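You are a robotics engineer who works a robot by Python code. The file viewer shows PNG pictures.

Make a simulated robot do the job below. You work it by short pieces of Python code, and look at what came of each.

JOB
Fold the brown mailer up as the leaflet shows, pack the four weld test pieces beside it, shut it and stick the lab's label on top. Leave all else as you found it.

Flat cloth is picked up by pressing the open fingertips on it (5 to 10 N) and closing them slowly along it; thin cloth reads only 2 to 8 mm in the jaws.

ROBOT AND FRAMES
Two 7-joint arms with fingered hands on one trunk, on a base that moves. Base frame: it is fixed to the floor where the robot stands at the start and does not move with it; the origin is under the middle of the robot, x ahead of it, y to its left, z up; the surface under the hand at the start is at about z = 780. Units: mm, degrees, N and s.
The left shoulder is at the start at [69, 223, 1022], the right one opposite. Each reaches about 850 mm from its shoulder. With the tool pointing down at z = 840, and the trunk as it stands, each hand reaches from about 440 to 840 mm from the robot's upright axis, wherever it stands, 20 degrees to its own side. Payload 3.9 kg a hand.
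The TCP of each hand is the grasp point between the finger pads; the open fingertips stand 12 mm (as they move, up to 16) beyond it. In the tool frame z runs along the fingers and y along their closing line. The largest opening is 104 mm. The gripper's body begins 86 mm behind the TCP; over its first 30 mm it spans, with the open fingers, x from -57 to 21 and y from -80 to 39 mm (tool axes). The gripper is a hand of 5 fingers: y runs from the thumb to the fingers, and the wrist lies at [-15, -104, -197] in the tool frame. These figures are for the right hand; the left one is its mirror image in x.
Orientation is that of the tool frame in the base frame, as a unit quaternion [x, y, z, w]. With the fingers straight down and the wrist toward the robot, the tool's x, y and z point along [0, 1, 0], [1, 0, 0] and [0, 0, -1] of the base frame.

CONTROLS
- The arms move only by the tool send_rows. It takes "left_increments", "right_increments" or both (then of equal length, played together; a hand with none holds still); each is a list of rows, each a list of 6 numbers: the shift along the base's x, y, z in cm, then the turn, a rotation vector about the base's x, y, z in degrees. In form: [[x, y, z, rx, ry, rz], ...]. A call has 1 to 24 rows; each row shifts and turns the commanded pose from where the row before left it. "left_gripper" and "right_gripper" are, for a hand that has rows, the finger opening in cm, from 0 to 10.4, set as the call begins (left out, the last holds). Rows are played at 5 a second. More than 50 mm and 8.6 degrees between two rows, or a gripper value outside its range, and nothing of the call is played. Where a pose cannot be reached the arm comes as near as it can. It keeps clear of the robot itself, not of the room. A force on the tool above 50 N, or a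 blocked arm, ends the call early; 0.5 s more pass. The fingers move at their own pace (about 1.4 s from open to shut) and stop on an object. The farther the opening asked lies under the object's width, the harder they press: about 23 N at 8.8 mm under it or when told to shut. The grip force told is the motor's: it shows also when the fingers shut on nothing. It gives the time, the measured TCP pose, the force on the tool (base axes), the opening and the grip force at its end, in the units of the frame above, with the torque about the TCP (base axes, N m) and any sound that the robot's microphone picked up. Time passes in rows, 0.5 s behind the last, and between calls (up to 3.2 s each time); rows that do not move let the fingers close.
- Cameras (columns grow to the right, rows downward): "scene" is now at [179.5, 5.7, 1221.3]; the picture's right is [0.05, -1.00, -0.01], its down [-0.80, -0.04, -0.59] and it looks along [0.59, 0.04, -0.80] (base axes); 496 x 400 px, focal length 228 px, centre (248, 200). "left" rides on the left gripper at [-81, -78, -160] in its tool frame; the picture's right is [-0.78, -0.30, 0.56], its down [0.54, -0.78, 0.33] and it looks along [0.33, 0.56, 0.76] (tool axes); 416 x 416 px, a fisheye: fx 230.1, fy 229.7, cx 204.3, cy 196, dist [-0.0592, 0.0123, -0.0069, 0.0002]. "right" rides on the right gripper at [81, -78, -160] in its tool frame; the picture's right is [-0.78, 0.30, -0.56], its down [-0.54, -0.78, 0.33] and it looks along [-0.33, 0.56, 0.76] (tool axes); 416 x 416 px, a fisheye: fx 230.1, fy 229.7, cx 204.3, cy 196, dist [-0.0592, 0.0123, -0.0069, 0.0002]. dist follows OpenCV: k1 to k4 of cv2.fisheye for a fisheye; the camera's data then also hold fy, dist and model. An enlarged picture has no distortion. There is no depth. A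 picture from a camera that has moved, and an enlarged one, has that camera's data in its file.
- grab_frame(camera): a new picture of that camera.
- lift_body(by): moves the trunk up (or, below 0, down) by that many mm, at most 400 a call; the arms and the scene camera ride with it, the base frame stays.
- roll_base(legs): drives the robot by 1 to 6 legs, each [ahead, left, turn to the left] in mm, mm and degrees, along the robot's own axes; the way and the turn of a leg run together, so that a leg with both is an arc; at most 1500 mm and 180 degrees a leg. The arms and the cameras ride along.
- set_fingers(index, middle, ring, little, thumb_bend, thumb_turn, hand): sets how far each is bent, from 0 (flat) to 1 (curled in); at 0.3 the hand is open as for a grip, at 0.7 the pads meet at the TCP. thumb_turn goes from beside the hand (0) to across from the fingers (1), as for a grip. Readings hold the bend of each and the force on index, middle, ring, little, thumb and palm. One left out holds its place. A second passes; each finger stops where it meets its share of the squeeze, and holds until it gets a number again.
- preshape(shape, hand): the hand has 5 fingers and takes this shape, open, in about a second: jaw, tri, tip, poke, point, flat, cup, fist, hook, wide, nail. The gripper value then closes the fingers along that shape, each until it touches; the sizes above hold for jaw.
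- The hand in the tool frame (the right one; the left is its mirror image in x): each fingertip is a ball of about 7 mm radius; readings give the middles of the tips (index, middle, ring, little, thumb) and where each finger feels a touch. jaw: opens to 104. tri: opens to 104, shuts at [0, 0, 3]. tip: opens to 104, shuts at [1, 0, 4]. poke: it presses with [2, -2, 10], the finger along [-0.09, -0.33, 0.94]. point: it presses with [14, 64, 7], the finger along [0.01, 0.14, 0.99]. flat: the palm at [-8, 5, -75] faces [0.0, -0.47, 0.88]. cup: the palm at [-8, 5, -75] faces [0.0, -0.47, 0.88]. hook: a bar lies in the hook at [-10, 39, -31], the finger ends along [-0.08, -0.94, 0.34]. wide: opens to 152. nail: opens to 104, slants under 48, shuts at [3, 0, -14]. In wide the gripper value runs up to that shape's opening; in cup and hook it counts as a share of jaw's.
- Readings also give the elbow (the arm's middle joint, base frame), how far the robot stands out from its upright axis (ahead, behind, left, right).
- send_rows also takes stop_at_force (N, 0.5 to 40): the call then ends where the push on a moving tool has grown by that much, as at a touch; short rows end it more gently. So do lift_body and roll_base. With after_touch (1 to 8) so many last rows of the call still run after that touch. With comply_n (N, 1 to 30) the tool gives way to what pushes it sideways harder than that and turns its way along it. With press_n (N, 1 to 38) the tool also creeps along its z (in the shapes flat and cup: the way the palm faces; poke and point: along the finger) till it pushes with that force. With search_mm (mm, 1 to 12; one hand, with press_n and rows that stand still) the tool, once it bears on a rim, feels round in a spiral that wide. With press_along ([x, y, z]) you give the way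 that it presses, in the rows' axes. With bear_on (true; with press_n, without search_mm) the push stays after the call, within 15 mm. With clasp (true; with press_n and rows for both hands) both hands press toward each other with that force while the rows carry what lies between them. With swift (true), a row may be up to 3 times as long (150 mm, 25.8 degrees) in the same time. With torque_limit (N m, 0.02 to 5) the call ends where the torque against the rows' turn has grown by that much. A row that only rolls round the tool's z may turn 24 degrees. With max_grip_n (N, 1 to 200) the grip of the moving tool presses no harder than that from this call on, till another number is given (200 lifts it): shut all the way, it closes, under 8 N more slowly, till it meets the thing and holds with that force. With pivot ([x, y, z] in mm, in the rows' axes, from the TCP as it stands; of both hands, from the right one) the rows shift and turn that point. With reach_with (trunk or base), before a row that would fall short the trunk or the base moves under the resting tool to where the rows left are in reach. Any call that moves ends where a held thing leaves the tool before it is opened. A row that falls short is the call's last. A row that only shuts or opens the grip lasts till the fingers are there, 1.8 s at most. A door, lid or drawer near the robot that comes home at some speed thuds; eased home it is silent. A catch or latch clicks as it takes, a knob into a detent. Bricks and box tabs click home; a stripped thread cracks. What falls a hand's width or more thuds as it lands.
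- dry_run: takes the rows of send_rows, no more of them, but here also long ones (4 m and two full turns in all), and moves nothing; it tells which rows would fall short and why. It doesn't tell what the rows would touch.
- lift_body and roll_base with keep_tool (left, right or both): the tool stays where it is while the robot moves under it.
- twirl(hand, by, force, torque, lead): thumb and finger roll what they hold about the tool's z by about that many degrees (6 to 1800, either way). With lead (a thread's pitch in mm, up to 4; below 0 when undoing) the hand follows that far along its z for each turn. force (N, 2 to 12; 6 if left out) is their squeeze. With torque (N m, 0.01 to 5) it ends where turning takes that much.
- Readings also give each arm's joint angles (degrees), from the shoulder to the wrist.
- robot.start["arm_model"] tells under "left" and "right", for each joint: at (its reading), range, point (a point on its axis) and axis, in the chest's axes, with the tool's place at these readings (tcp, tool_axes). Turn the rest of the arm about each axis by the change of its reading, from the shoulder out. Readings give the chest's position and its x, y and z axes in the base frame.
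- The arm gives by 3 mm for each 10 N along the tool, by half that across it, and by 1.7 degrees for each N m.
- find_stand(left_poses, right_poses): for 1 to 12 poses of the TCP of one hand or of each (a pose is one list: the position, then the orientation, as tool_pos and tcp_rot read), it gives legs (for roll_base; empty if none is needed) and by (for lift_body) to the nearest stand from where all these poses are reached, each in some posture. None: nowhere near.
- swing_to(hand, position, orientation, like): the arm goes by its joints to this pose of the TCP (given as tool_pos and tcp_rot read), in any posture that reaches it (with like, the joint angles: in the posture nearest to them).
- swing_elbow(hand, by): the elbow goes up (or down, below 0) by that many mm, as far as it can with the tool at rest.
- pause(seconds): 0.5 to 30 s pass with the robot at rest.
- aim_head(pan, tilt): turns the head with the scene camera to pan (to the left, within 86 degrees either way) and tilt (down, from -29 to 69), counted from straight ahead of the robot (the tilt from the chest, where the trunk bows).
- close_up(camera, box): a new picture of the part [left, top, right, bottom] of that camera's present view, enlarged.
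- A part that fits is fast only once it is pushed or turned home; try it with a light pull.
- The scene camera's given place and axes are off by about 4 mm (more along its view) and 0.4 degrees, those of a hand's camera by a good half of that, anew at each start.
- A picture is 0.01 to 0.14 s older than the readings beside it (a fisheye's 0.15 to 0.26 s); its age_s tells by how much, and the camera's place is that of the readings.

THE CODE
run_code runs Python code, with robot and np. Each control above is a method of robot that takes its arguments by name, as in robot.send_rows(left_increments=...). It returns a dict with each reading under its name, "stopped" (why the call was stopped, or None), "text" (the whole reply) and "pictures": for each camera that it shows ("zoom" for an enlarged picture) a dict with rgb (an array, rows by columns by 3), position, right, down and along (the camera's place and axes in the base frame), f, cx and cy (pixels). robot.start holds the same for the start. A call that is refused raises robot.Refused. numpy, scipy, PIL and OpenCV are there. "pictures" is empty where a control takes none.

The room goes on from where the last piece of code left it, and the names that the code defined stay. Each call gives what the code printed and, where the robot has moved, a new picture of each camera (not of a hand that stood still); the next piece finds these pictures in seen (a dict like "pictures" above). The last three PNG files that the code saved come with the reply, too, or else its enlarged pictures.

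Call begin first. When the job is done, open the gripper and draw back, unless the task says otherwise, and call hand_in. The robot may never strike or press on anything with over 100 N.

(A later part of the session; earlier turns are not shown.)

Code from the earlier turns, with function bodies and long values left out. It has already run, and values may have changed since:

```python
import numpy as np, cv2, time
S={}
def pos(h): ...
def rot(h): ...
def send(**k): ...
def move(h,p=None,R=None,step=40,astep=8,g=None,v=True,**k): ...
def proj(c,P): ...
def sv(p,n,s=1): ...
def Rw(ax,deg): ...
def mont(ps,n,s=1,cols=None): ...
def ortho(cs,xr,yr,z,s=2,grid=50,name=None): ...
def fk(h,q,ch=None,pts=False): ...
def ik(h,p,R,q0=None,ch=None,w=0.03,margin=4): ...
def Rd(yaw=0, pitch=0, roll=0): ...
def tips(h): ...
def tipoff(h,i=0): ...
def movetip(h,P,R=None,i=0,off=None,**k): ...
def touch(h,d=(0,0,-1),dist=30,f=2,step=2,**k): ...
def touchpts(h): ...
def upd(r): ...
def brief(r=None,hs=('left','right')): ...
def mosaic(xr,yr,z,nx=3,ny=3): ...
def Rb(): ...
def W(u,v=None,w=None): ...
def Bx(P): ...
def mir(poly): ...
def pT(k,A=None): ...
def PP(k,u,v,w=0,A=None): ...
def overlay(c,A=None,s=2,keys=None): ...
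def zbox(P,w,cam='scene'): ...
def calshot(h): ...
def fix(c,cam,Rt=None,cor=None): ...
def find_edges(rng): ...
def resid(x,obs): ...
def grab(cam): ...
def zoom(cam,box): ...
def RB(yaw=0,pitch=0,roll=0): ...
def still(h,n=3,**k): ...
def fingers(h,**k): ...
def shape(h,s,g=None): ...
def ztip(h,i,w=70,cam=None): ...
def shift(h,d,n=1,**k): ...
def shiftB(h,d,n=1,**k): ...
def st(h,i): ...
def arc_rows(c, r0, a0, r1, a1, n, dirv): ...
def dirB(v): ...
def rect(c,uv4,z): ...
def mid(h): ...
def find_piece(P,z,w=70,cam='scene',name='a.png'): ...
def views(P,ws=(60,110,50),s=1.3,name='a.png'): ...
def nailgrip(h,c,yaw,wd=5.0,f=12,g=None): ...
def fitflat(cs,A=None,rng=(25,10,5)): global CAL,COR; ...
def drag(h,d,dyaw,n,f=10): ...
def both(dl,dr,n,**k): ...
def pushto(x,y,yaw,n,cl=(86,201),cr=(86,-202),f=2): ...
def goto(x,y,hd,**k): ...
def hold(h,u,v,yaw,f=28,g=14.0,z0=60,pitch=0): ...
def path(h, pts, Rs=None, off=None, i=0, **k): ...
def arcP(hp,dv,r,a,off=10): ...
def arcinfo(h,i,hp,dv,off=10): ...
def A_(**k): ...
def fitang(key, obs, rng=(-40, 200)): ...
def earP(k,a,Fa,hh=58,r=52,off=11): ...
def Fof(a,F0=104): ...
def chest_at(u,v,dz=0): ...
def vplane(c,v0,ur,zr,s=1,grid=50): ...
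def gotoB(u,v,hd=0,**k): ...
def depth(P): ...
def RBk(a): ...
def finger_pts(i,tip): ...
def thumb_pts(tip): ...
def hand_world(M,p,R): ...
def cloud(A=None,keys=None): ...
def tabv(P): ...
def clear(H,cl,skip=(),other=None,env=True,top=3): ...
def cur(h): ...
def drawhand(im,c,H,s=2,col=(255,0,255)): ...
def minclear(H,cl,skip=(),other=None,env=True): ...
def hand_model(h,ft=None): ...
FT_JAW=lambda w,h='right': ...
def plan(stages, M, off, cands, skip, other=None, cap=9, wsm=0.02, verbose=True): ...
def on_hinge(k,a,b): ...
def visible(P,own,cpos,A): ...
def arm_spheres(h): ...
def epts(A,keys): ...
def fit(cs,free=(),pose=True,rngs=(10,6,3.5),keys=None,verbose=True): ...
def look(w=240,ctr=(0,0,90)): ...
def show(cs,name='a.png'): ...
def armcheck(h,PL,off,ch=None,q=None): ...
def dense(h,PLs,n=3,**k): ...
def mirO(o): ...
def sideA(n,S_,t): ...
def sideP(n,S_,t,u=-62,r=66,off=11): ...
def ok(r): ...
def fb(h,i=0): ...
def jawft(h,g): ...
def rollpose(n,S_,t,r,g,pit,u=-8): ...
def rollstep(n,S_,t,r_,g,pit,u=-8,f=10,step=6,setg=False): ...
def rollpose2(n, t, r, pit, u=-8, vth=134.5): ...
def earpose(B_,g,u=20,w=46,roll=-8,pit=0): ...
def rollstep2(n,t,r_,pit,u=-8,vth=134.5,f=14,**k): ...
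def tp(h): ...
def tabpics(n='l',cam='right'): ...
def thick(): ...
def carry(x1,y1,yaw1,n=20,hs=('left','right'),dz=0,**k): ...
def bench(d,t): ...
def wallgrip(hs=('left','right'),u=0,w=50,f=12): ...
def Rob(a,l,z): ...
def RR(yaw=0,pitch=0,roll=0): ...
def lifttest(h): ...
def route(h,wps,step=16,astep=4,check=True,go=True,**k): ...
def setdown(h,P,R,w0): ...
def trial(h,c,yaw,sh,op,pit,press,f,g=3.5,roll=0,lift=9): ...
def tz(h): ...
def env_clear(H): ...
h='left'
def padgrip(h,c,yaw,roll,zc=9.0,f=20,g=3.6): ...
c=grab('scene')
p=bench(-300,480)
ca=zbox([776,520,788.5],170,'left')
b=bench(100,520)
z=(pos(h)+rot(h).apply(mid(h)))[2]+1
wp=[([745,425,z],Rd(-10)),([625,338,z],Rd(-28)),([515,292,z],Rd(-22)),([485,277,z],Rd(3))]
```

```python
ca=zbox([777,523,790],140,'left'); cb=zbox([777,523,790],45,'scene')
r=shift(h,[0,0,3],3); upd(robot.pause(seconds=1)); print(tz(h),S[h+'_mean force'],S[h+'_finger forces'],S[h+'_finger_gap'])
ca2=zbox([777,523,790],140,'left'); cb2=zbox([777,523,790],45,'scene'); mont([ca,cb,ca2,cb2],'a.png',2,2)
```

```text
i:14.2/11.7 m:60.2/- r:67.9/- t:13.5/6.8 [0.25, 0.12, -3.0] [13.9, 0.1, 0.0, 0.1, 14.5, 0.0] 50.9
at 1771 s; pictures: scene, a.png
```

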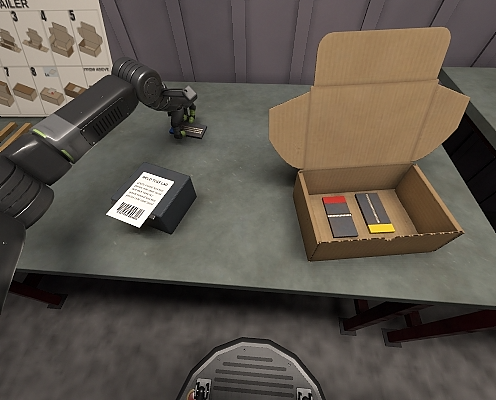

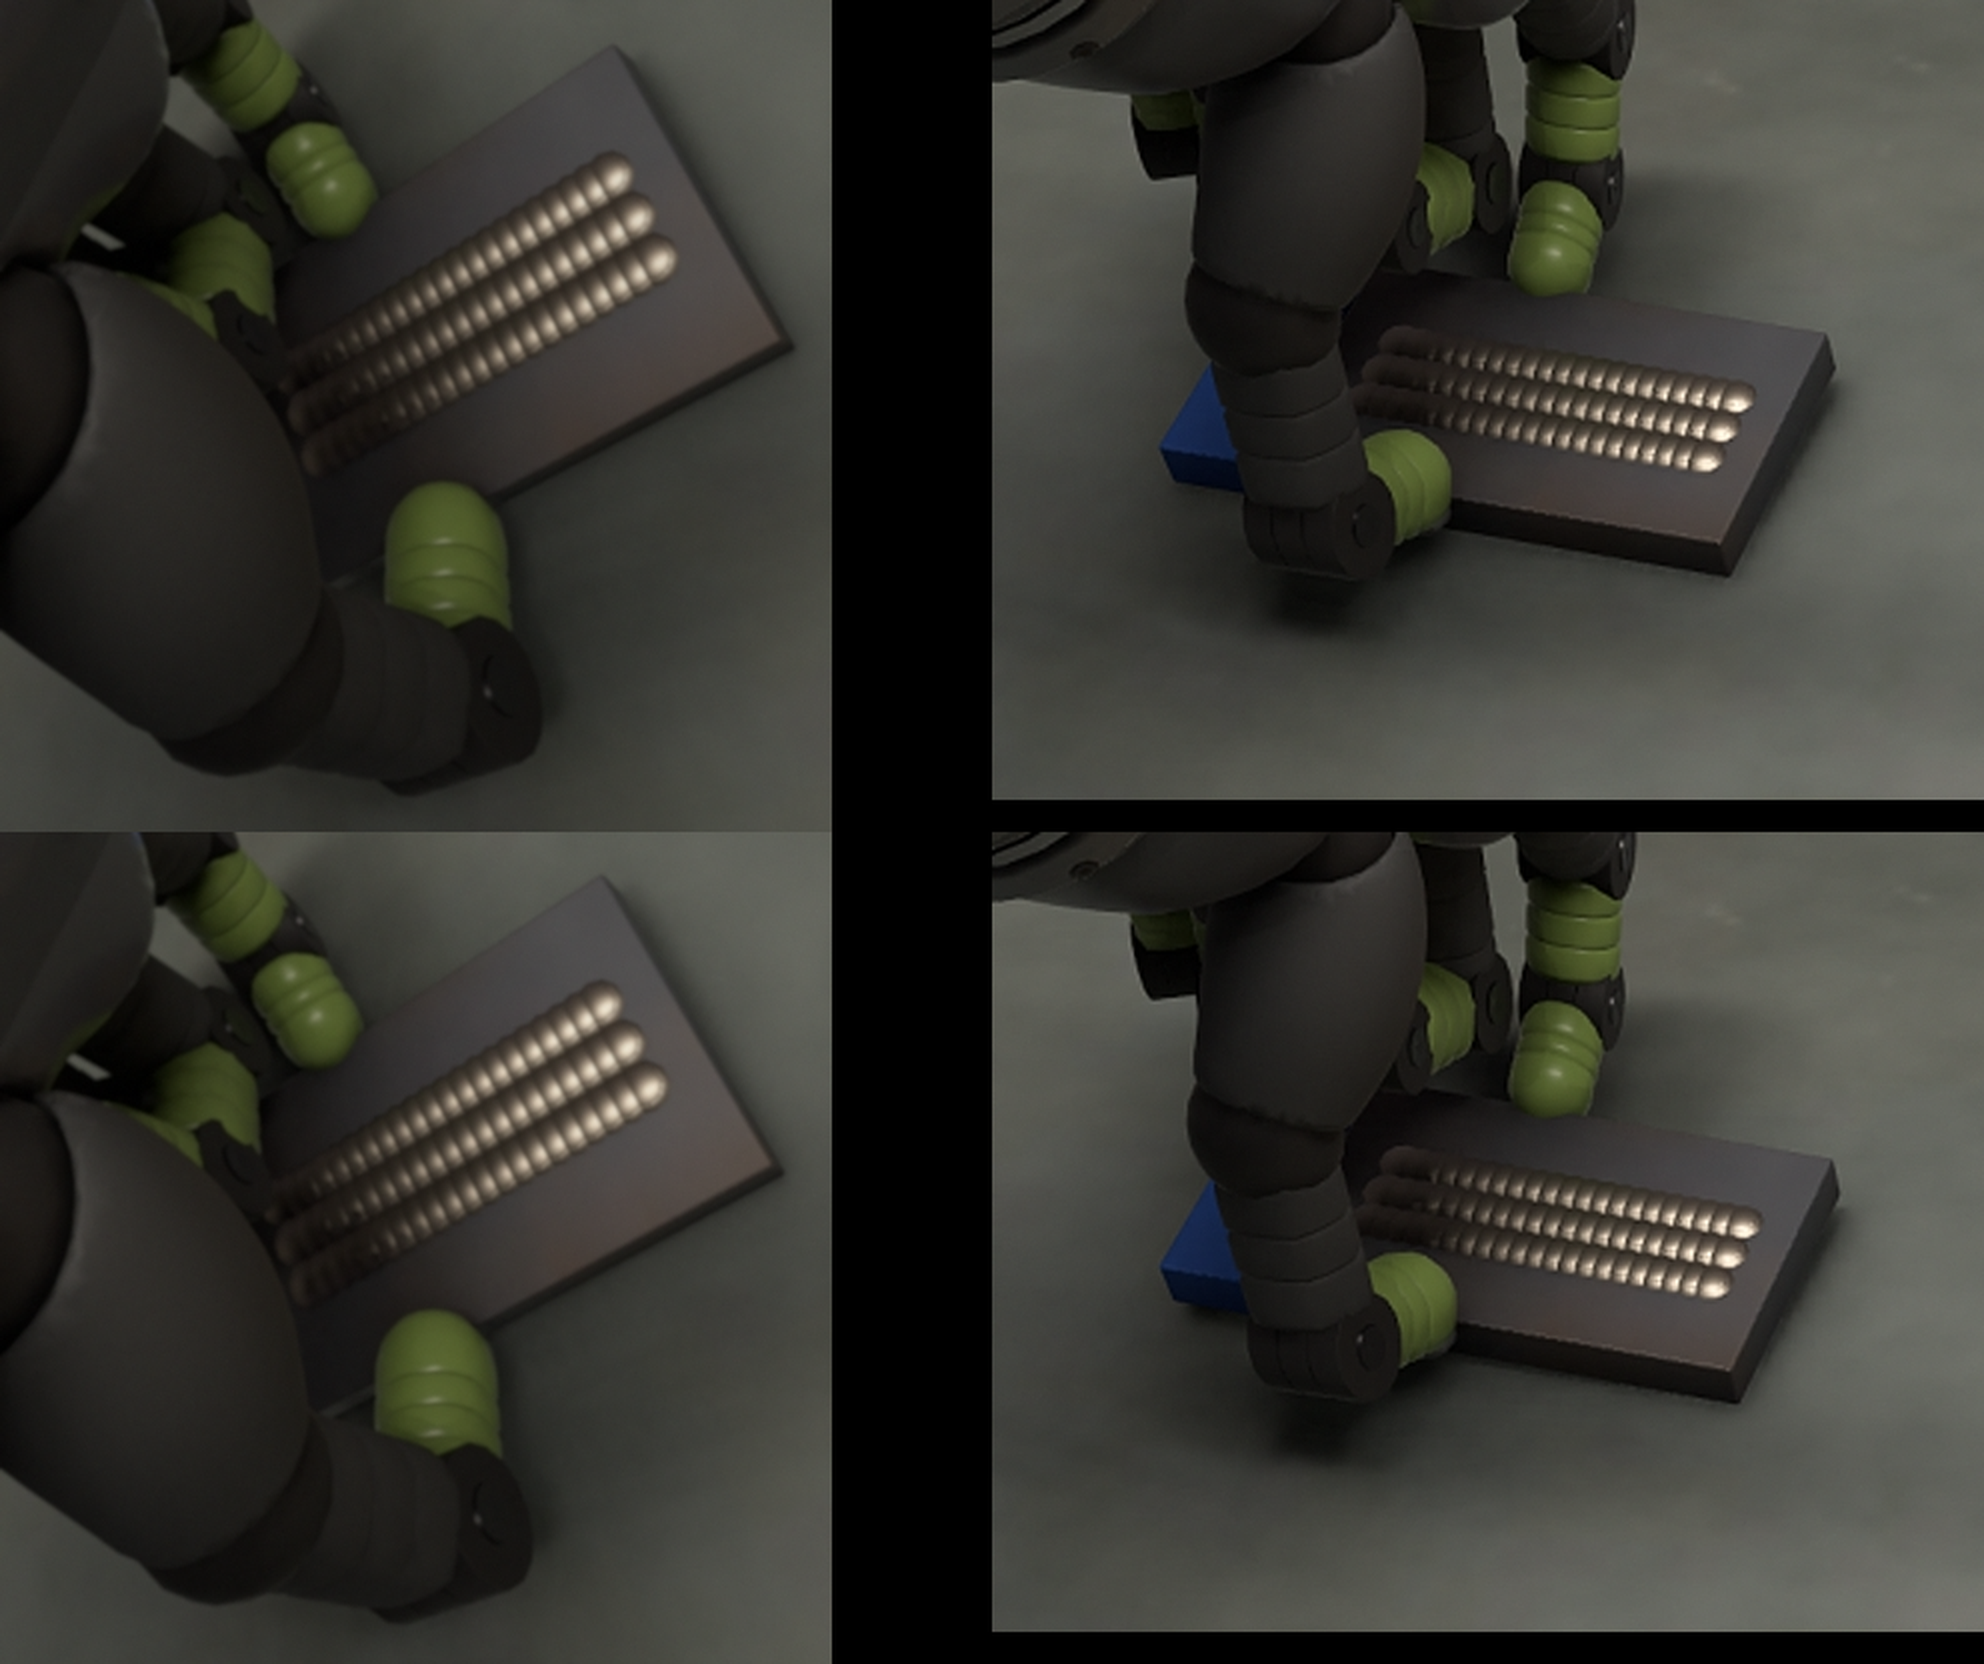

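```python
z=(pos(h)+rot(h).apply(mid(h)))[2]+1.5
wp=[([745,425,z],Rd(-10)),([625,338,z],Rd(-28)),([515,292,z],Rd(-22)),([485,277,z],Rd(3))]
route(h,wp,check=False,step=12,astep=3); print(tz(h))
r=shift(h,[0,0,-3],3); print(tz(h),S[h+'_force'])
r=still(h,4,left_gripper=6.2,max_grip_n=200); brief(r,()); print(S[h+'_finger forces'])
r=shift(h,[0,0,24],6); r=movetip(h,[520,300,900],Rd(-25),off=mid(h),step=20); 
```

```text
[14.0, 0.0, 0.0, 0.0, 14.7, 0.0] 47.2 [-0.2, 0.4, -3.0]
i:14.3/14.0 m:61.9/- r:69.7/- t:16.6/8.6
i:11.8/11.2 m:59.5/- r:67.3/- t:14.1/5.6 [-0.3, -0.7, -0.8]
[3.9, 0.0, 0.1, 0.1, 7.2, 0.0]
left pos [520.2 300.9 895.3] tip [554.3 285.1 898.7] F [0.4, 0.1, -0.7] gap 62.5 ff [0.1, 0.1, 0.0, 0.1, 0.0, 0.0] J [92, 38, -62, 128, 68, -88, 49] touch None
at 1787 s; pictures: scene, left
```

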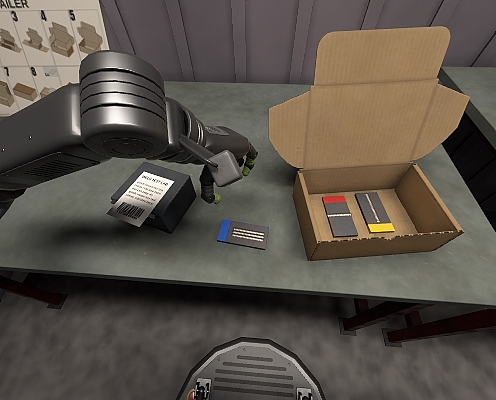

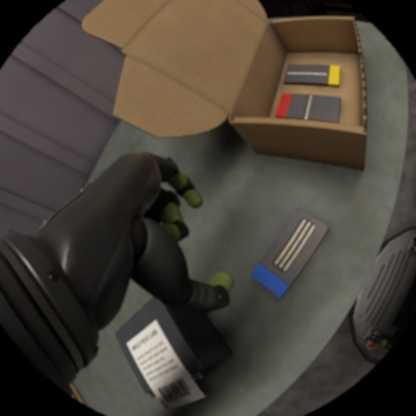

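```python
ok(move('left',Rob(400,230,1000),RR(-60),v=False)); shape('left','jaw',4.0)
r=upd(robot.swing_to(hand='right',position=Rob(380,-330,1020).tolist(),orientation=RR(55).as_quat().tolist(),like=[90,40,-68,110,85,-80,-40])); brief(r,('right',))
p=bench(-300,350); goto(p[0],p[1],9.9); upd(robot.aim_head(pan=0,tilt=42))
cs=look(260); fit(cs,['L','T','Wl','Wr']); show(cs)
```

```text
right pos [ 534.9  -88.  1019.8] tip [ 540.7  -61.  1016.1] F [0.1, -0.5, 0.5] gap 38.3 ff [0.1, 0.1, 0.0, 0.1, 0.1, 0.0] J [136, 84, -86, 112, 122, -88, -17] touch None
base [119.8, 34.5, 10.1]
n 419 med 0.39 {'x': 579.4, 'y': 48.3, 'yaw': 18.5, 'z': 783.3} {'L': -21.4, 'T': -2.0, 'Wl': -3.6, 'Wr': -1.2}
at 1797 s; pictures: scene, right, left, a.png
```

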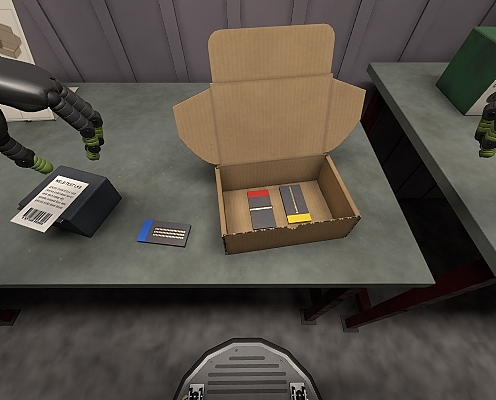

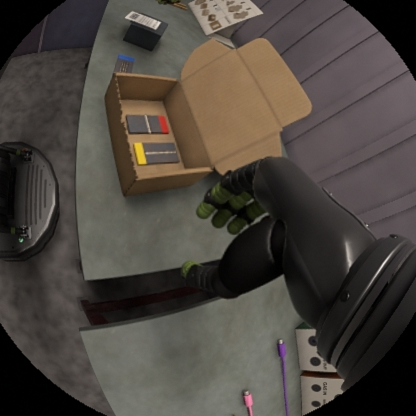

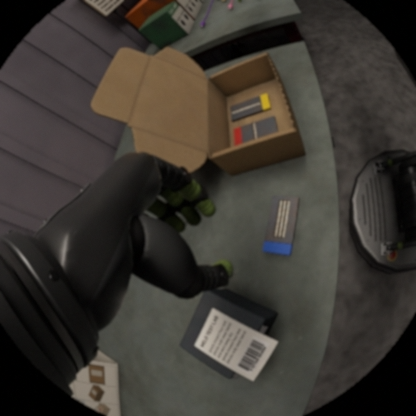

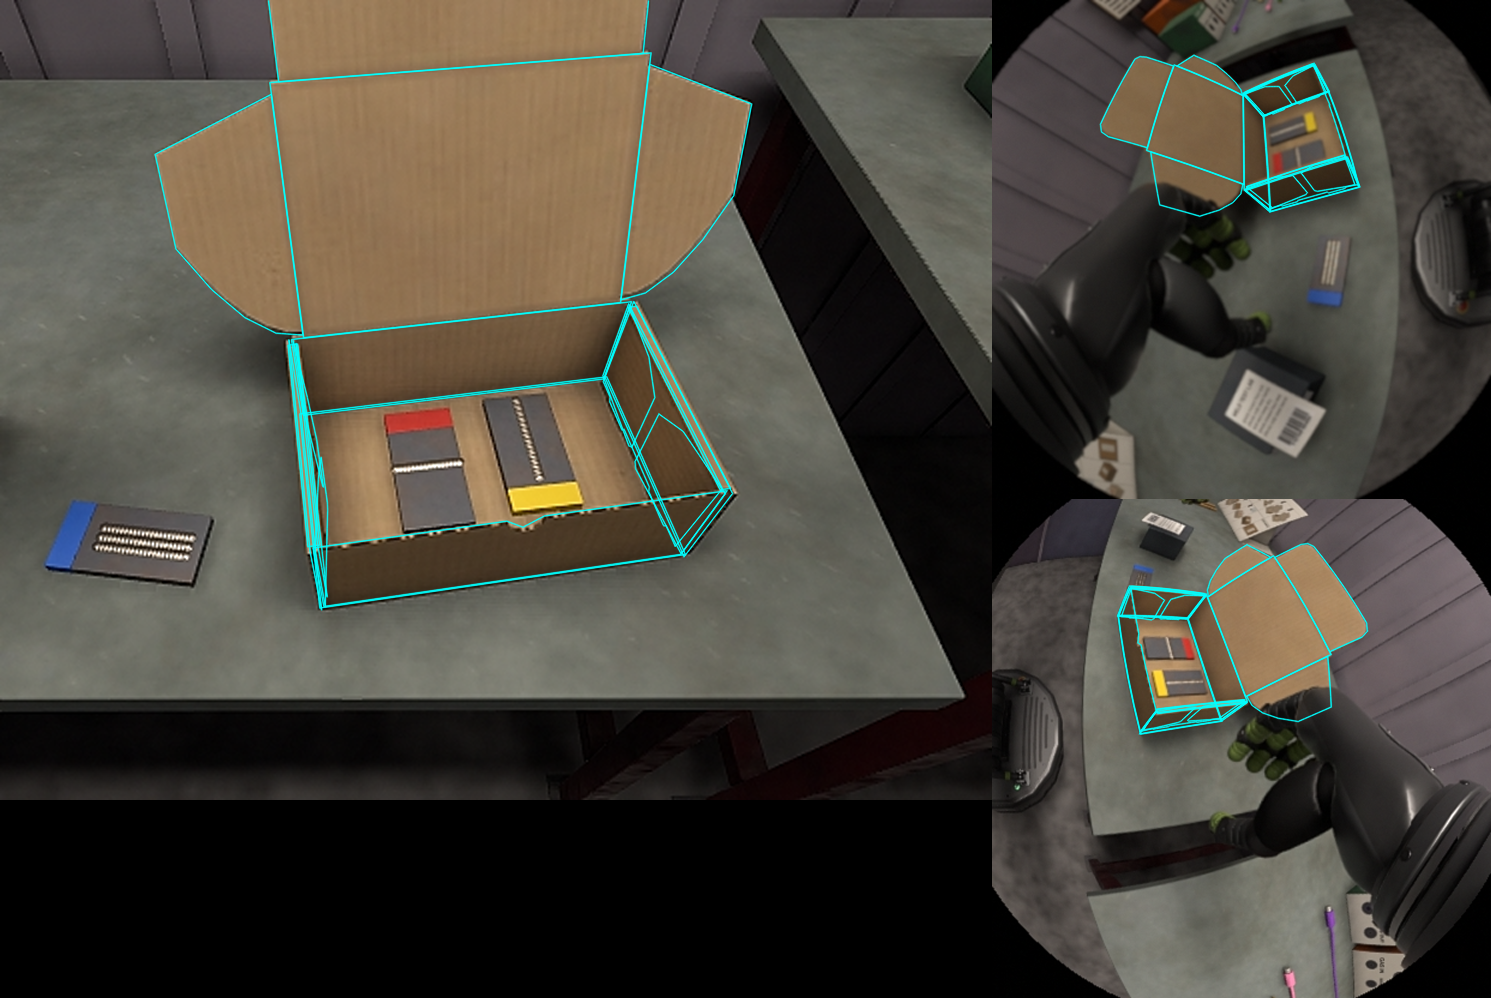

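```python
print(S['right_elbow'] if 'right_elbow' in S else [k for k in S if 'elbow' in k])
r=upd(robot.swing_elbow(hand='right',by=-120)); brief(r,('right',)); print(S['right_elbow'])
for hh,s in (('left',1),('right',-1)):
    route(hh,[(W(-10,s*150,150),RB(-80*s,0)),(W(0,s*120,112),RB(-90*s,0)),(W(0,s*120,50),RB(-90*s,0))],go=False)
    b=bench(260,430); q,e=ik(hh,np.r_[b,833]+Rw([0,0,1],9.9).apply([0,s*120,0]),Rd(9.9-90*s)); print(q.round(),e)
```

```text
[330.7, -479.6, 1049.3]
  | right hand out of reach, approached as far as the arm can: row 1
right pos [ 553.4 -218.2 1021.1] tip [ 559.1 -191.2 1017.2] F [0.1, -0.3, -0.7] gap 38.3 ff [0.1, 0.1, 0.1, 0.0, 0.1, 0.0] J [71, 61, -2, 112, 106, -114, -5] touch None
[425.3, -426.6, 952.1]
[522. 187. 933.] [('t3-table', 144.9), ('t3-disp', 152.9), ('t3-table', 166.9)] [ 91.  42. -53. 118.  95. -83.   3.] 0.0
[541. 162. 895.] [('t3-table', 106.9), ('t3-table', 119.9), ('t3-table', 132.4)] [ 87.  36. -56. 112.  94. -81.  -9.] 0.0
[541. 162. 833.] [('i3-EFl', 10.8), ('i3-EFl', 13.3), ('m3-EBl', 13.5)] [ 80.  38. -59. 114.  88. -75. -12.] 0.0
[ 82.  41. -53.  78. 101. -89. -57.] 0.0
[617. -97. 933.] [('t3-neigh', 133.3), ('t3-neigh', 137.4), ('t3-table', 145.0)] [  74.   40.  -22.   99.   99. -111.  -34.] 0.0
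[617. -66. 895.] [('t3-table', 107.0), ('t3-table', 119.9), ('t3-table', 132.5)] [  72.   35.  -26.   97.   97. -110.  -43.] 0.0
[617. -66. 833.] [('t3-Sr', 14.3), ('t3-Sr', 14.3), ('i3-EFr', 14.4)] [  63.   37.  -27.   99.   93. -106.  -49.] 0.0
[ 75.  16. -39.  79.  78. -95. -42.] 0.0
at 1800 s; pictures: scene
```

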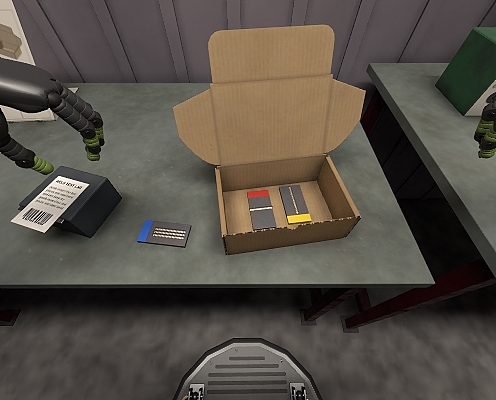

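```python
r=upd(robot.swing_elbow(hand='right',by=80)); brief(r,('right',)); print(S['right_elbow'])
for hh,s in (('left',1),('right',-1)):
    ok(move(hh,W(-10,s*150,160),RB(-80*s,0),v=False,step=25)); 
brief(); print(S['right_elbow'],S['left_elbow'])
wallgrip(); brief(); print(S['right_elbow'],S['left_elbow'])
```

```text
right pos [ 553.1 -218.5 1020.9] tip [ 558.8 -191.5 1017. ] F [-0.3, -0.1, -0.2] gap 38.3 ff [0.0, 0.0, 0.0, 0.0, 0.1, 0.1] J [95, 81, -42, 112, 118, -92, -15] touch None
[346.4, -475.3, 1027.5]
left pos [524.2 187.1 941.5] tip [532.  161.2 938. ] F [-0.8, -0.6, 0.1] gap 41.7 ff [0.0, 0.0, 0.0, 0.0, 0.0, 0.0] J [92, 41, -52, 118, 95, -84, 4] touch None
right pos [615.3 -96.8 941.9] tip [605.2 -71.1 938.1] F [0.9, -0.7, 0.0] gap 38.3 ff [0.0, 0.0, 0.1, 0.1, 0.1, 0.0] J [93, 56, -54, 100, 115, -91, -39] touch None
[464.1, -396.0, 993.3] [364.7, 514.5, 984.5]
left pos [541.1 159.6 835.7] tip [538.2 150.6 831.3] F [0.7, -2.7, -0.7] gap 5.7 ff [4.9, 3.8, 1.8, 3.3, 11.0, 0.0] J [80, 38, -59, 116, 87, -76, -11] touch [array([536.4, 155. , 832.6]), array([553.4, 160.4, 832. ]), array([569.1, 165.2, 836.2]), array([583.4, 170.7, 847.8]), array([539.2, 166.2, 832.8])]
right pos [617.2 -65.4 835. ] tip [609.3 -60.9 830. ] F [-2.6, 4.3, 1.6] gap 2.8 ff [8.5, 2.4, 1.9, 3.2, 11.8, 0.0] J [81, 52, -57, 100, 110, -85, -53] touch [array([610.1, -65.6, 830.1]), array([626.4, -59.5, 830.8]), array([643.7, -55.1, 834.1]), array([656.2, -49.1, 845.5]), array([619.1, -71.8, 832.1])]
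[473.3, -380.9, 949.4] [365.3, 495.8, 920.4]
at 1814 s; pictures: scene, right, left
```

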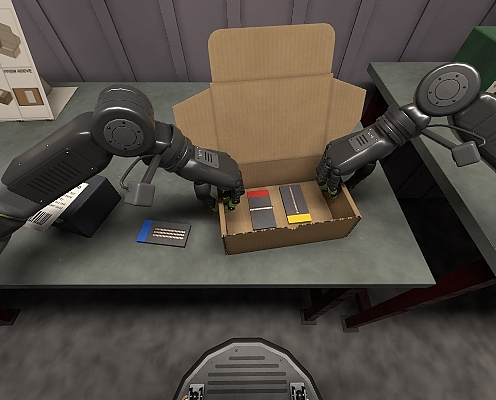

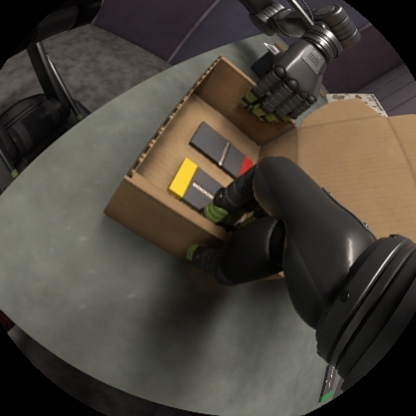

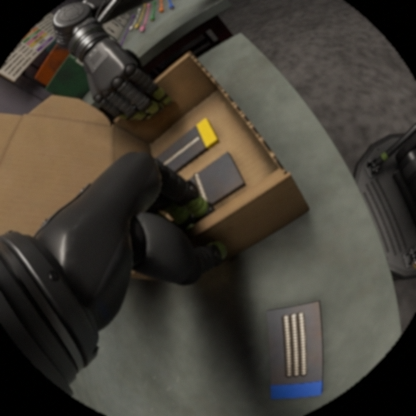

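```python
def armnow(h,q=None):
    q=np.array(S[h+'_joint angles']) if q is None else q
    J=fk(h,q,None,pts=True)[2]
    H=np.array([[*(a+(b-a)*t),r_,90] for a,b,r_ in((J[1],J[3],55),(J[3],J[5],45)) for t in np.linspace(0,1,14)])
    print(h,q.round(),J[3].round(),{k:int(v.min()) for k,v in env_clear(H).items()})
armnow('left'); armnow('right')
for d,t in ((260,330),(260,430)):
    b=bench(d,t)
    for hh,s in (('left',1),('right',-1)):
        q,e=ik(hh,np.r_[b,838]+Rw([0,0,1],9.9).apply([0,s*120,0]),Rd(9.9-90*s)); armnow(hh,q)
```

```text
left [ 80.  38. -59. 116.  87. -76. -11.] [365. 496. 922.] {'table': 86, 'neigh': 527, 'disp': 33}
right [ 81.  52. -57. 100. 110. -85. -53.] [ 472. -379.  947.] {'table': 149, 'neigh': 16, 'disp': 557}
left [ 84.  31. -55.  80.  96. -85. -46.] [396. 468. 935.] {'table': 99, 'neigh': 579, 'disp': 27}
right [ 87.  37. -61.  81. 102. -83. -49.] [ 520. -306.  953.] {'table': 127, 'neigh': 23, 'disp': 520}
left [ 82.  41. -51.  78. 100. -90. -56.] [357. 510. 938.] {'table': 102, 'neigh': 600, 'disp': 52}
right [ 89.  26. -64.  79.  98. -78. -41.] [ 542. -242.  954.] {'table': 118, 'neigh': 38, 'disp': 427}
at 1814 s; pictures: none, as the robot has not moved
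```

```python
for hh in ('left','right'):
    r=upd(robot.swing_elbow(hand=hh,by=45)); brief(r,()); armnow(hh)
b=bench(265,320); carry(b[0],b[1],9.9,n=14,dz=4); armnow('left'); armnow('right')
b=bench(265,430); carry(b[0],b[1],9.9,n=14,dz=-4); armnow('left'); armnow('right')
```

```text
left [ 90.  42. -72. 116.  92. -66. -10.] [364. 513. 969.] {'table': 133, 'neigh': 527, 'disp': 74}
right [ 94.  55. -76. 100. 117. -77. -57.] [ 470. -390.  992.] {'table': 186, 'neigh': 61, 'disp': 557}
left pos [659.1 222.5 835.5] tip [654.5 214.  831.9] F [1.1, -3.5, -2.3] gap 4.8 ff [4.9, 4.5, 2.0, 3.3, 10.8, 0.0] J [92, 33, -69, 81, 104, -77, -46] touch [array([653. , 218.4, 832.1]), array([669.1, 221.1, 832.1]), array([686.2, 223.9, 835.1]), array([701.9, 225.9, 847. ]), array([658.4, 228.6, 833. ])]
right pos [703.1 -10.6 836.4] tip [695.2  -4.9 831.5] F [-1.6, 4.0, -3.6] gap 2.3 ff [6.7, 1.6, 2.4, 4.3, 11.1, 0.1] J [97, 41, -77, 80, 114, -76, -54] touch [array([695.4,  -9.4, 831.8]), array([713.8,  -7.3, 832.1]), array([729.4,  -3.5, 836.4]), array([ 7.446e+02, -6.000e-01,  8.470e+02]), array([703.7, -17.5, 833.4])]
left [ 92.  33. -69.  81. 104. -77. -46.] [400. 479. 972.] {'table': 136, 'neigh': 568, 'disp': 62}
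right [ 97.  41. -77.  80. 114. -76. -54.] [ 520. -320.  995.] {'table': 166, 'neigh': 64, 'disp': 528}
left pos [639.1 329.1 834.6] tip [634.5 320.6 831. ] F [0.5, -5.1, 2.3] gap 5.0 ff [5.1, 4.8, 2.6, 4.0, 11.3, 0.0] J [90, 44, -66, 79, 109, -83, -58] touch [array([633.8, 326.2, 830. ]), array([649.7, 327.5, 832. ]), array([667.2, 331.3, 835.4]), array([680.3, 334.4, 847.1]), array([637.5, 336. , 831. ])]
right pos [682.6  96.7 834.7] tip [674.7 102.4 829.8] F [1.1, 1.4, 0.9] gap 2.7 ff [6.7, 1.4, 1.7, 3.8, 12.4, 0.0] J [98, 28, -80, 78, 110, -69, -44] touch [array([676.1,  97.5, 829.9]), array([693.2, 100.7, 830.3]), array([709.8, 104.1, 835.4]), array([723.8, 106.6, 846.4]), array([683.7,  89.6, 831.5])]
left [ 90.  44. -66.  79. 109. -83. -58.] [352. 523. 972.] {'table': 136, 'neigh': 601, 'disp': 82}
right [ 98.  28. -80.  78. 110. -69. -44.] [ 545. -252.  998.] {'table': 162, 'neigh': 74, 'disp': 427}
at 1823 s; pictures: scene, right, left
```

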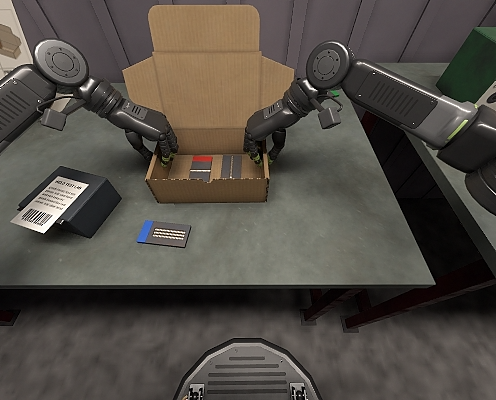

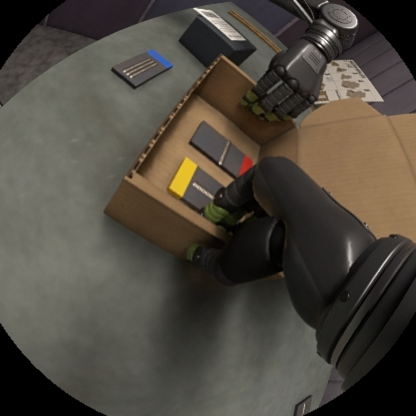

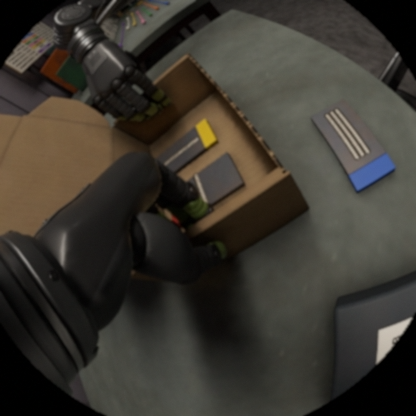

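```python
r=send(left_increments=[[0.]*6]*5,right_increments=[[0.]*6]*5,left_gripper=4.0,right_gripper=4.0,max_grip_n=200); brief(r,())
r=send(left_increments=[[0,0,1.5,0,0,0]]*6,right_increments=[[0,0,1.5,0,0,0]]*6); brief(r,())
ok(move('left',Rob(420,250,1000),RR(-55),v=False,step=25)); ok(move('left',Rob(350,330,1050),RR(-45),v=False,step=25))
ok(move('right',Rob(450,-130,990),RR(55),v=False,step=25)); ok(move('right',Rob(450,-200,1000),RR(25),v=False,step=25))
shape('right','nail',5.7); armnow('left'); armnow('right')
upd(robot.aim_head(pan=-5,tilt=32))
cs=look(200); fit(cs,['L','T','Wl','Wr'])
cb=zbox([1083.5,-59.2,788.5],45,'scene'); ob=ortho(cb,(1008,1158),(-134,16),788.5,5,10); mont([ob,cb],'a.png')
```

```text
left [112.  84. -50. 116. 119. -96.  -1.] [ 137.  596. 1040.] {'table': 265, 'neigh': 602, 'disp': 268}
right [125.  62. -80. 121.  94. -80.  37.] [ 425. -421. 1088.] {'table': 259, 'neigh': 141, 'disp': 592}
n 368 med 0.44 {'x': 662.9, 'y': 213.5, 'yaw': 10.6, 'z': 783.3} {'L': -20.6, 'T': -4.6, 'Wl': -2.7, 'Wr': -1.2}
at 1839 s; pictures: scene, right, left, a.png
```

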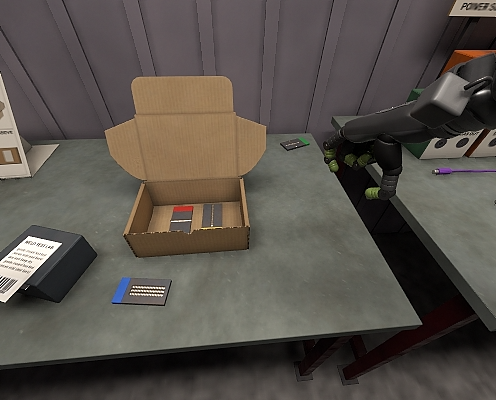

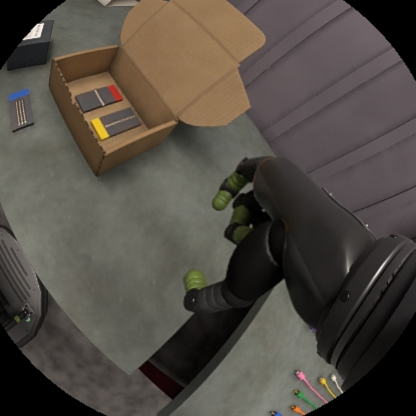

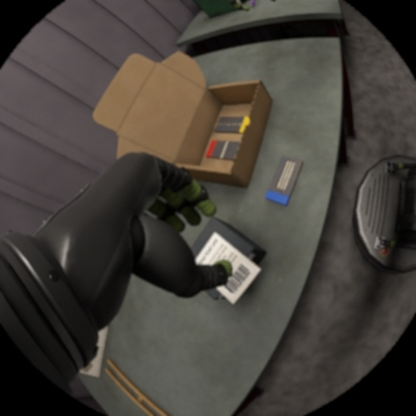

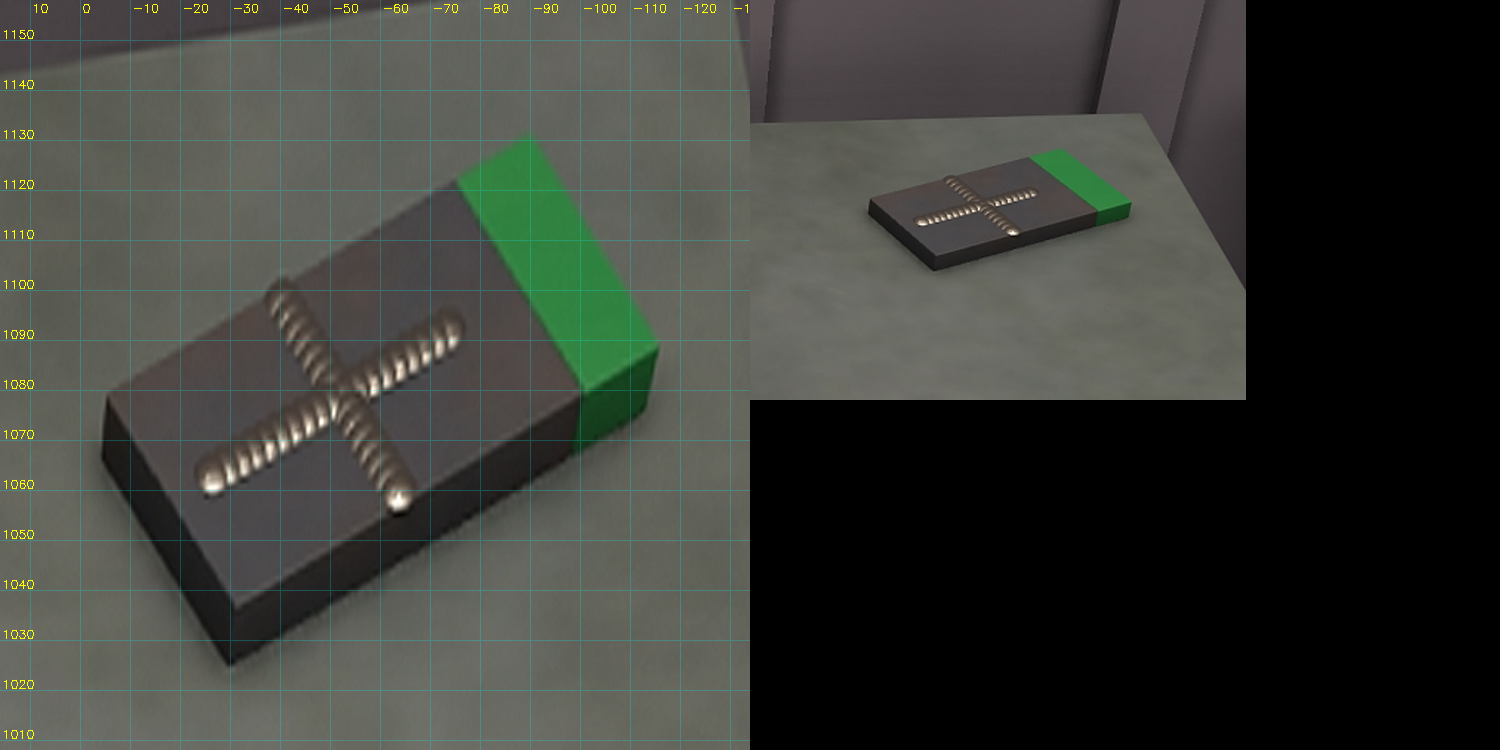

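```python
print([l for l in S['text'].split('\n') if 'stands out' in l] if 'text' in S else [ (k,S[k]) for k in S if 'stand' in k])
h='right'
p=bench(-195,310); goto(p[0],p[1],9.9)
armnow('left'); armnow('right')
G=np.array([1071.1,-39.5])
route(h,[([850,-100,900],Rd(28)),([1000,-55,870],Rd(31.6)),([G[0],G[1],850],Rd(31.6)),([G[0],G[1],788],Rd(31.6))],go=False)
for P in ([850,-100,900],[1000,-55,870],[G[0],G[1],850],[G[0],G[1],788]):
    R=Rd(31.6); q,e=ik(h,np.array(P)-R.apply(mid(h)),R); armnow(h,q)
```

```text
[('stands out', [515.0, 433.0, 616.0, 573.0])]
base [229.7, 21.6, 10.3]
left [112.  84. -50. 116. 119. -96.  -1.] [ 247.  579. 1041.] {'table': 215, 'neigh': 550, 'disp': 183}
right [126.  62. -80. 121.  94. -80.  37.] [ 537. -438. 1089.] {'table': 214, 'neigh': 119, 'disp': 585}
[ 850 -100  900] [('l2-neigh', 108.5), ('t3-table', 111.8), ('l1-neigh', 137.7)] [111.  54. -90. 100.  78. -64.  32.] 0.0
[1000  -55  870] [('t3-table', 81.8), ('t3-table', 92.0), ('t3-table', 101.9)] [104.  28. -85.  50.  87. -58.   1.] 0.0
[1071.  -40.  850.] [('t3-table', 61.8), ('t3-table', 68.6), ('t3-table', 75.2)] [103.   6. -78.   7.  93. -55. -25.] 22.8
[1071.  -40.  788.] [('t3-table', -0.2), ('t3-table', 20.9), ('t3-table', 41.3)] [ 97.   6. -78.   7.  94. -50. -26.] 24.0
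right [110.  54. -89.  99.  80. -63.  27.] [ 583. -403. 1050.] {'table': 200, 'neigh': 104, 'disp': 585}
right [104.  28. -86.  50.  88. -58.   1.] [ 655. -268. 1033.] {'table': 189, 'neigh': 102, 'disp': 585}
right [103.   6. -80.   7.  94. -55. -24.] [ 662. -147. 1027.] {'table': 186, 'neigh': 140, 'disp': 532}
right [ 97.   6. -79.   7.  94. -50. -26.] [ 661. -147.  996.] {'table': 148, 'neigh': 102, 'disp': 524}
at 1841 s; pictures: scene, right, left
```

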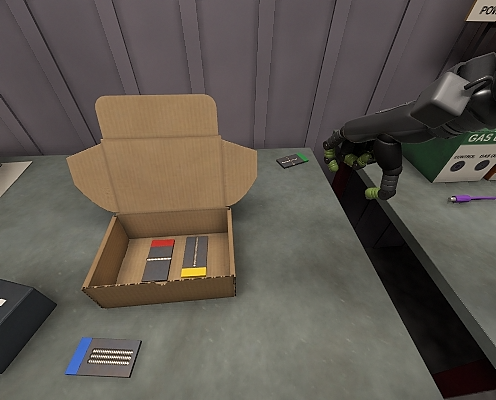

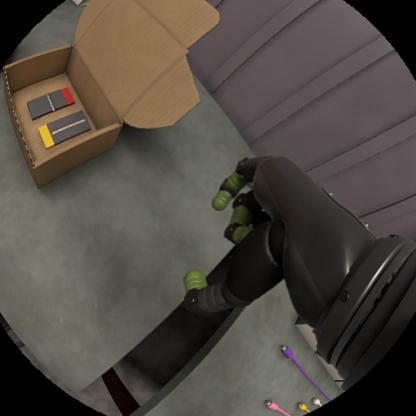

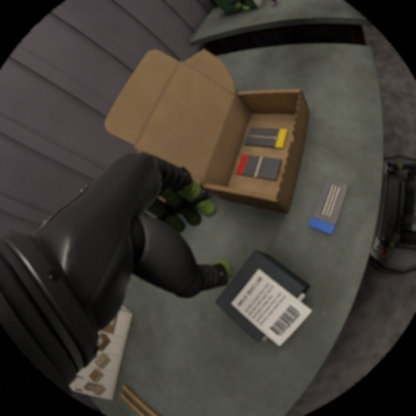

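```python
print({k:S[k] for k in S if 'chest' in k or 'trunk' in k})
ok(move('left',Rob(300,330,1050),RR(-95,-0),v=False,step=25))
c=grab('left'); sv(c,'a.png',2.5)
```

```text
{'trunk travel left (down, up)': [-147.0, 244.0], 'chest position': [260.4, 26.2, 1027.0], 'chest axes': [[0.9621, 0.1728, -0.2109], [-0.1769, 0.9842, -0.0006], [0.2075, 0.0379, 0.9775]]}
at 1843 s; pictures: scene, left, a.png
```

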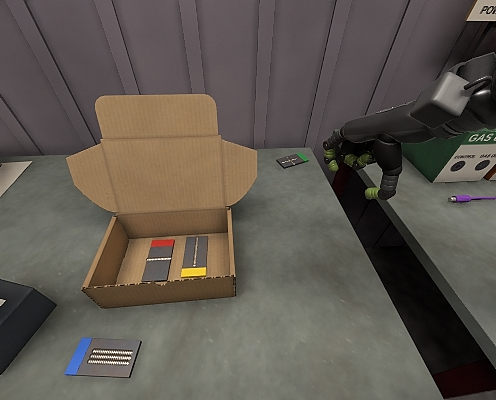

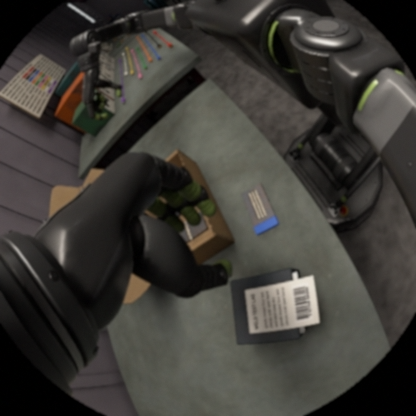

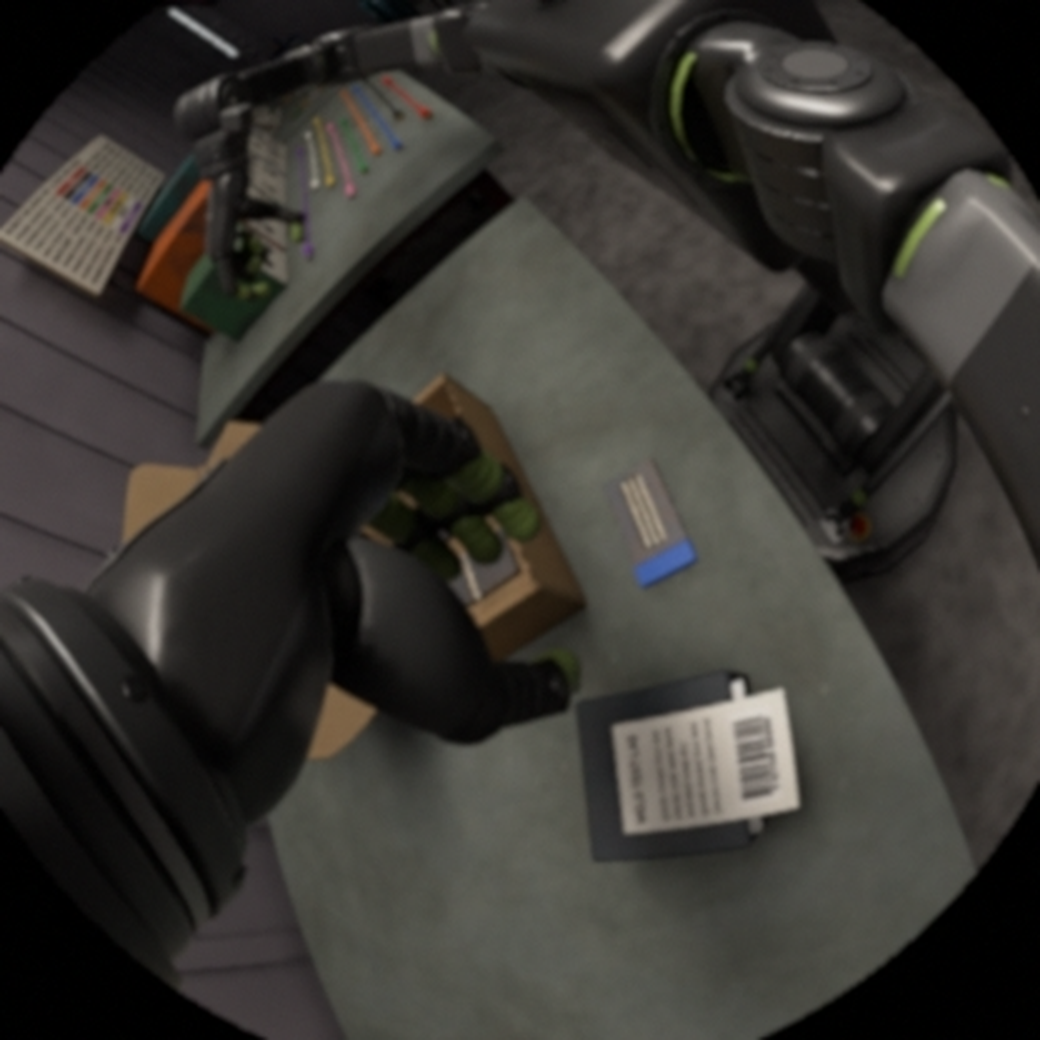

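```python
r=upd(robot.roll_base(legs=[[42,0,0]])); brief(r,()); print(S['robot x, y, heading'])
route(h,[([870,-100,920],Rd(28)),([1020,-65,870],Rd(31.6))],step=25,stop_at_force=8); armnow(h)
ca=zbox([1084,-61,788.5],150,'right'); oa=ortho(ca,(1008,1158),(-134,16),788.5,5,10); c=grab('right'); mont([oa,cv2.resize(np.array(c['rgb']).astype(np.uint8),(750,750))],'a.png')
cs_=grab('scene')
```

```text
[265.7, 29.2, 10.2]
[ 870 -100  920] [('l1-neigh', 116.8), ('t3-table', 131.8), ('t3-neigh', 143.2)] [114.  57. -88. 104.  80. -67.  33.] 0.0
[1020  -65  870] [('t3-table', 81.8), ('t3-table', 98.8), ('l2-neigh', 100.8)] [104.  34. -86.  60.  86. -58.   5.] 0.0
[0.0, 0.0, 0.1, 0.1, 0.0, 0.1] 56.1 [0.2, -0.2, 0.2]
right [105.  34. -87.  60.  87. -58.   6.] [ 685. -294. 1035.] {'table': 188, 'neigh': 102, 'disp': 571}
at 1858 s; pictures: scene, right, left, a.png
```

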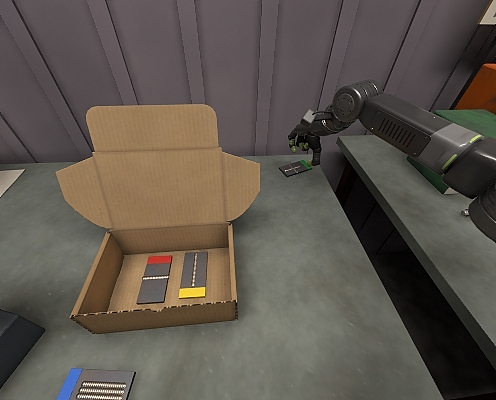

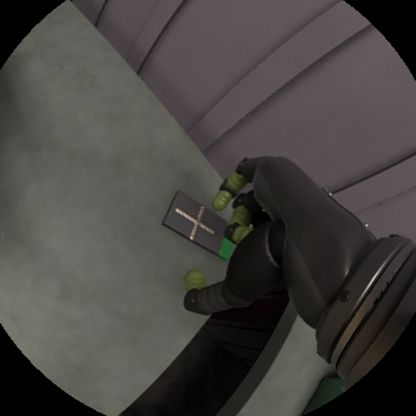

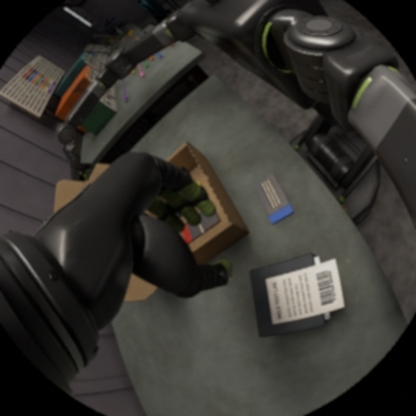

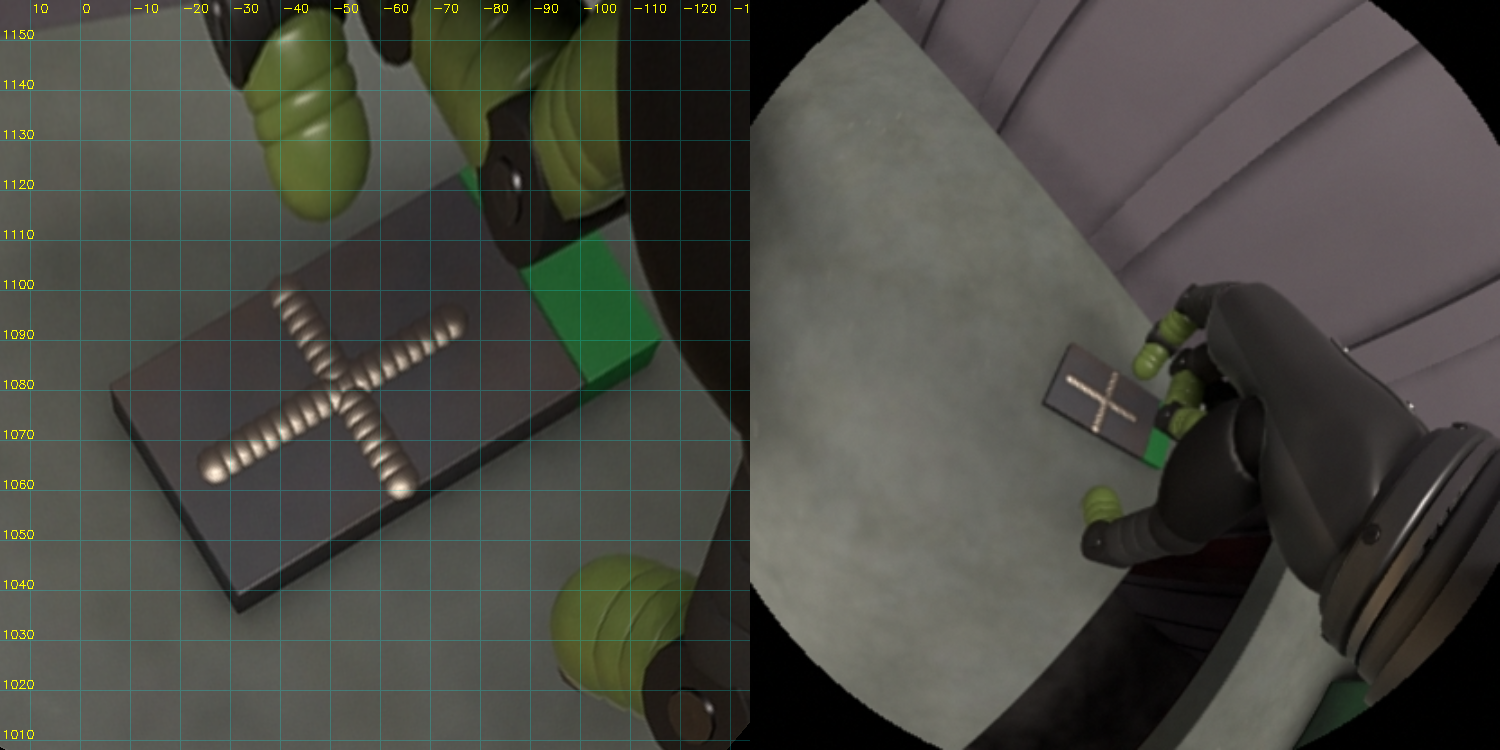

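```python
ok(movetip(h,[1073.1,-40,835],Rd(31.6),off=mid(h),step=12,v=False,stop_at_force=6))
nailgrip(h,(1073.1,-40),31.6,f=20,g=3.0)
r=shift(h,[0,0,9],4); brief(r,()); upd(robot.pause(seconds=1)); print(tz(h),S[h+'_mean force'],S[h+'_finger forces'],S[h+'_finger_gap'])
ca=zbox([1078,-50,790],150,'right'); cb=zbox([1078,-50,790],45,'scene'); mont([ca,cb],'a.png',2)
```

```text
right pos [1073.6  -38.4  777. ] tip [1098.1  -22.   788.6] F [-0.6, -1.6, 5.2] gap 50.5 ff [18.0, 0.1, 0.1, 0.0, 19.9, 0.0] J [96, 17, -82, 28, 89, -51, -13] touch [array([1094. ,  -24.2,  788.4]), None, None, None, array([1053.1,  -52.9,  788.6])]
[[1098.1  -22.   788.6]
 [1047.8  -54.2  789.9]]
i:11.8/12.1 m:58.6/- r:65.6/- t:13.3/11.7 [0.33, -0.32, 0.01] [15.5, 0.1, 0.0, 0.1, 15.3, 0.0] 50.8
at 1874 s; pictures: scene, right, a.png
```

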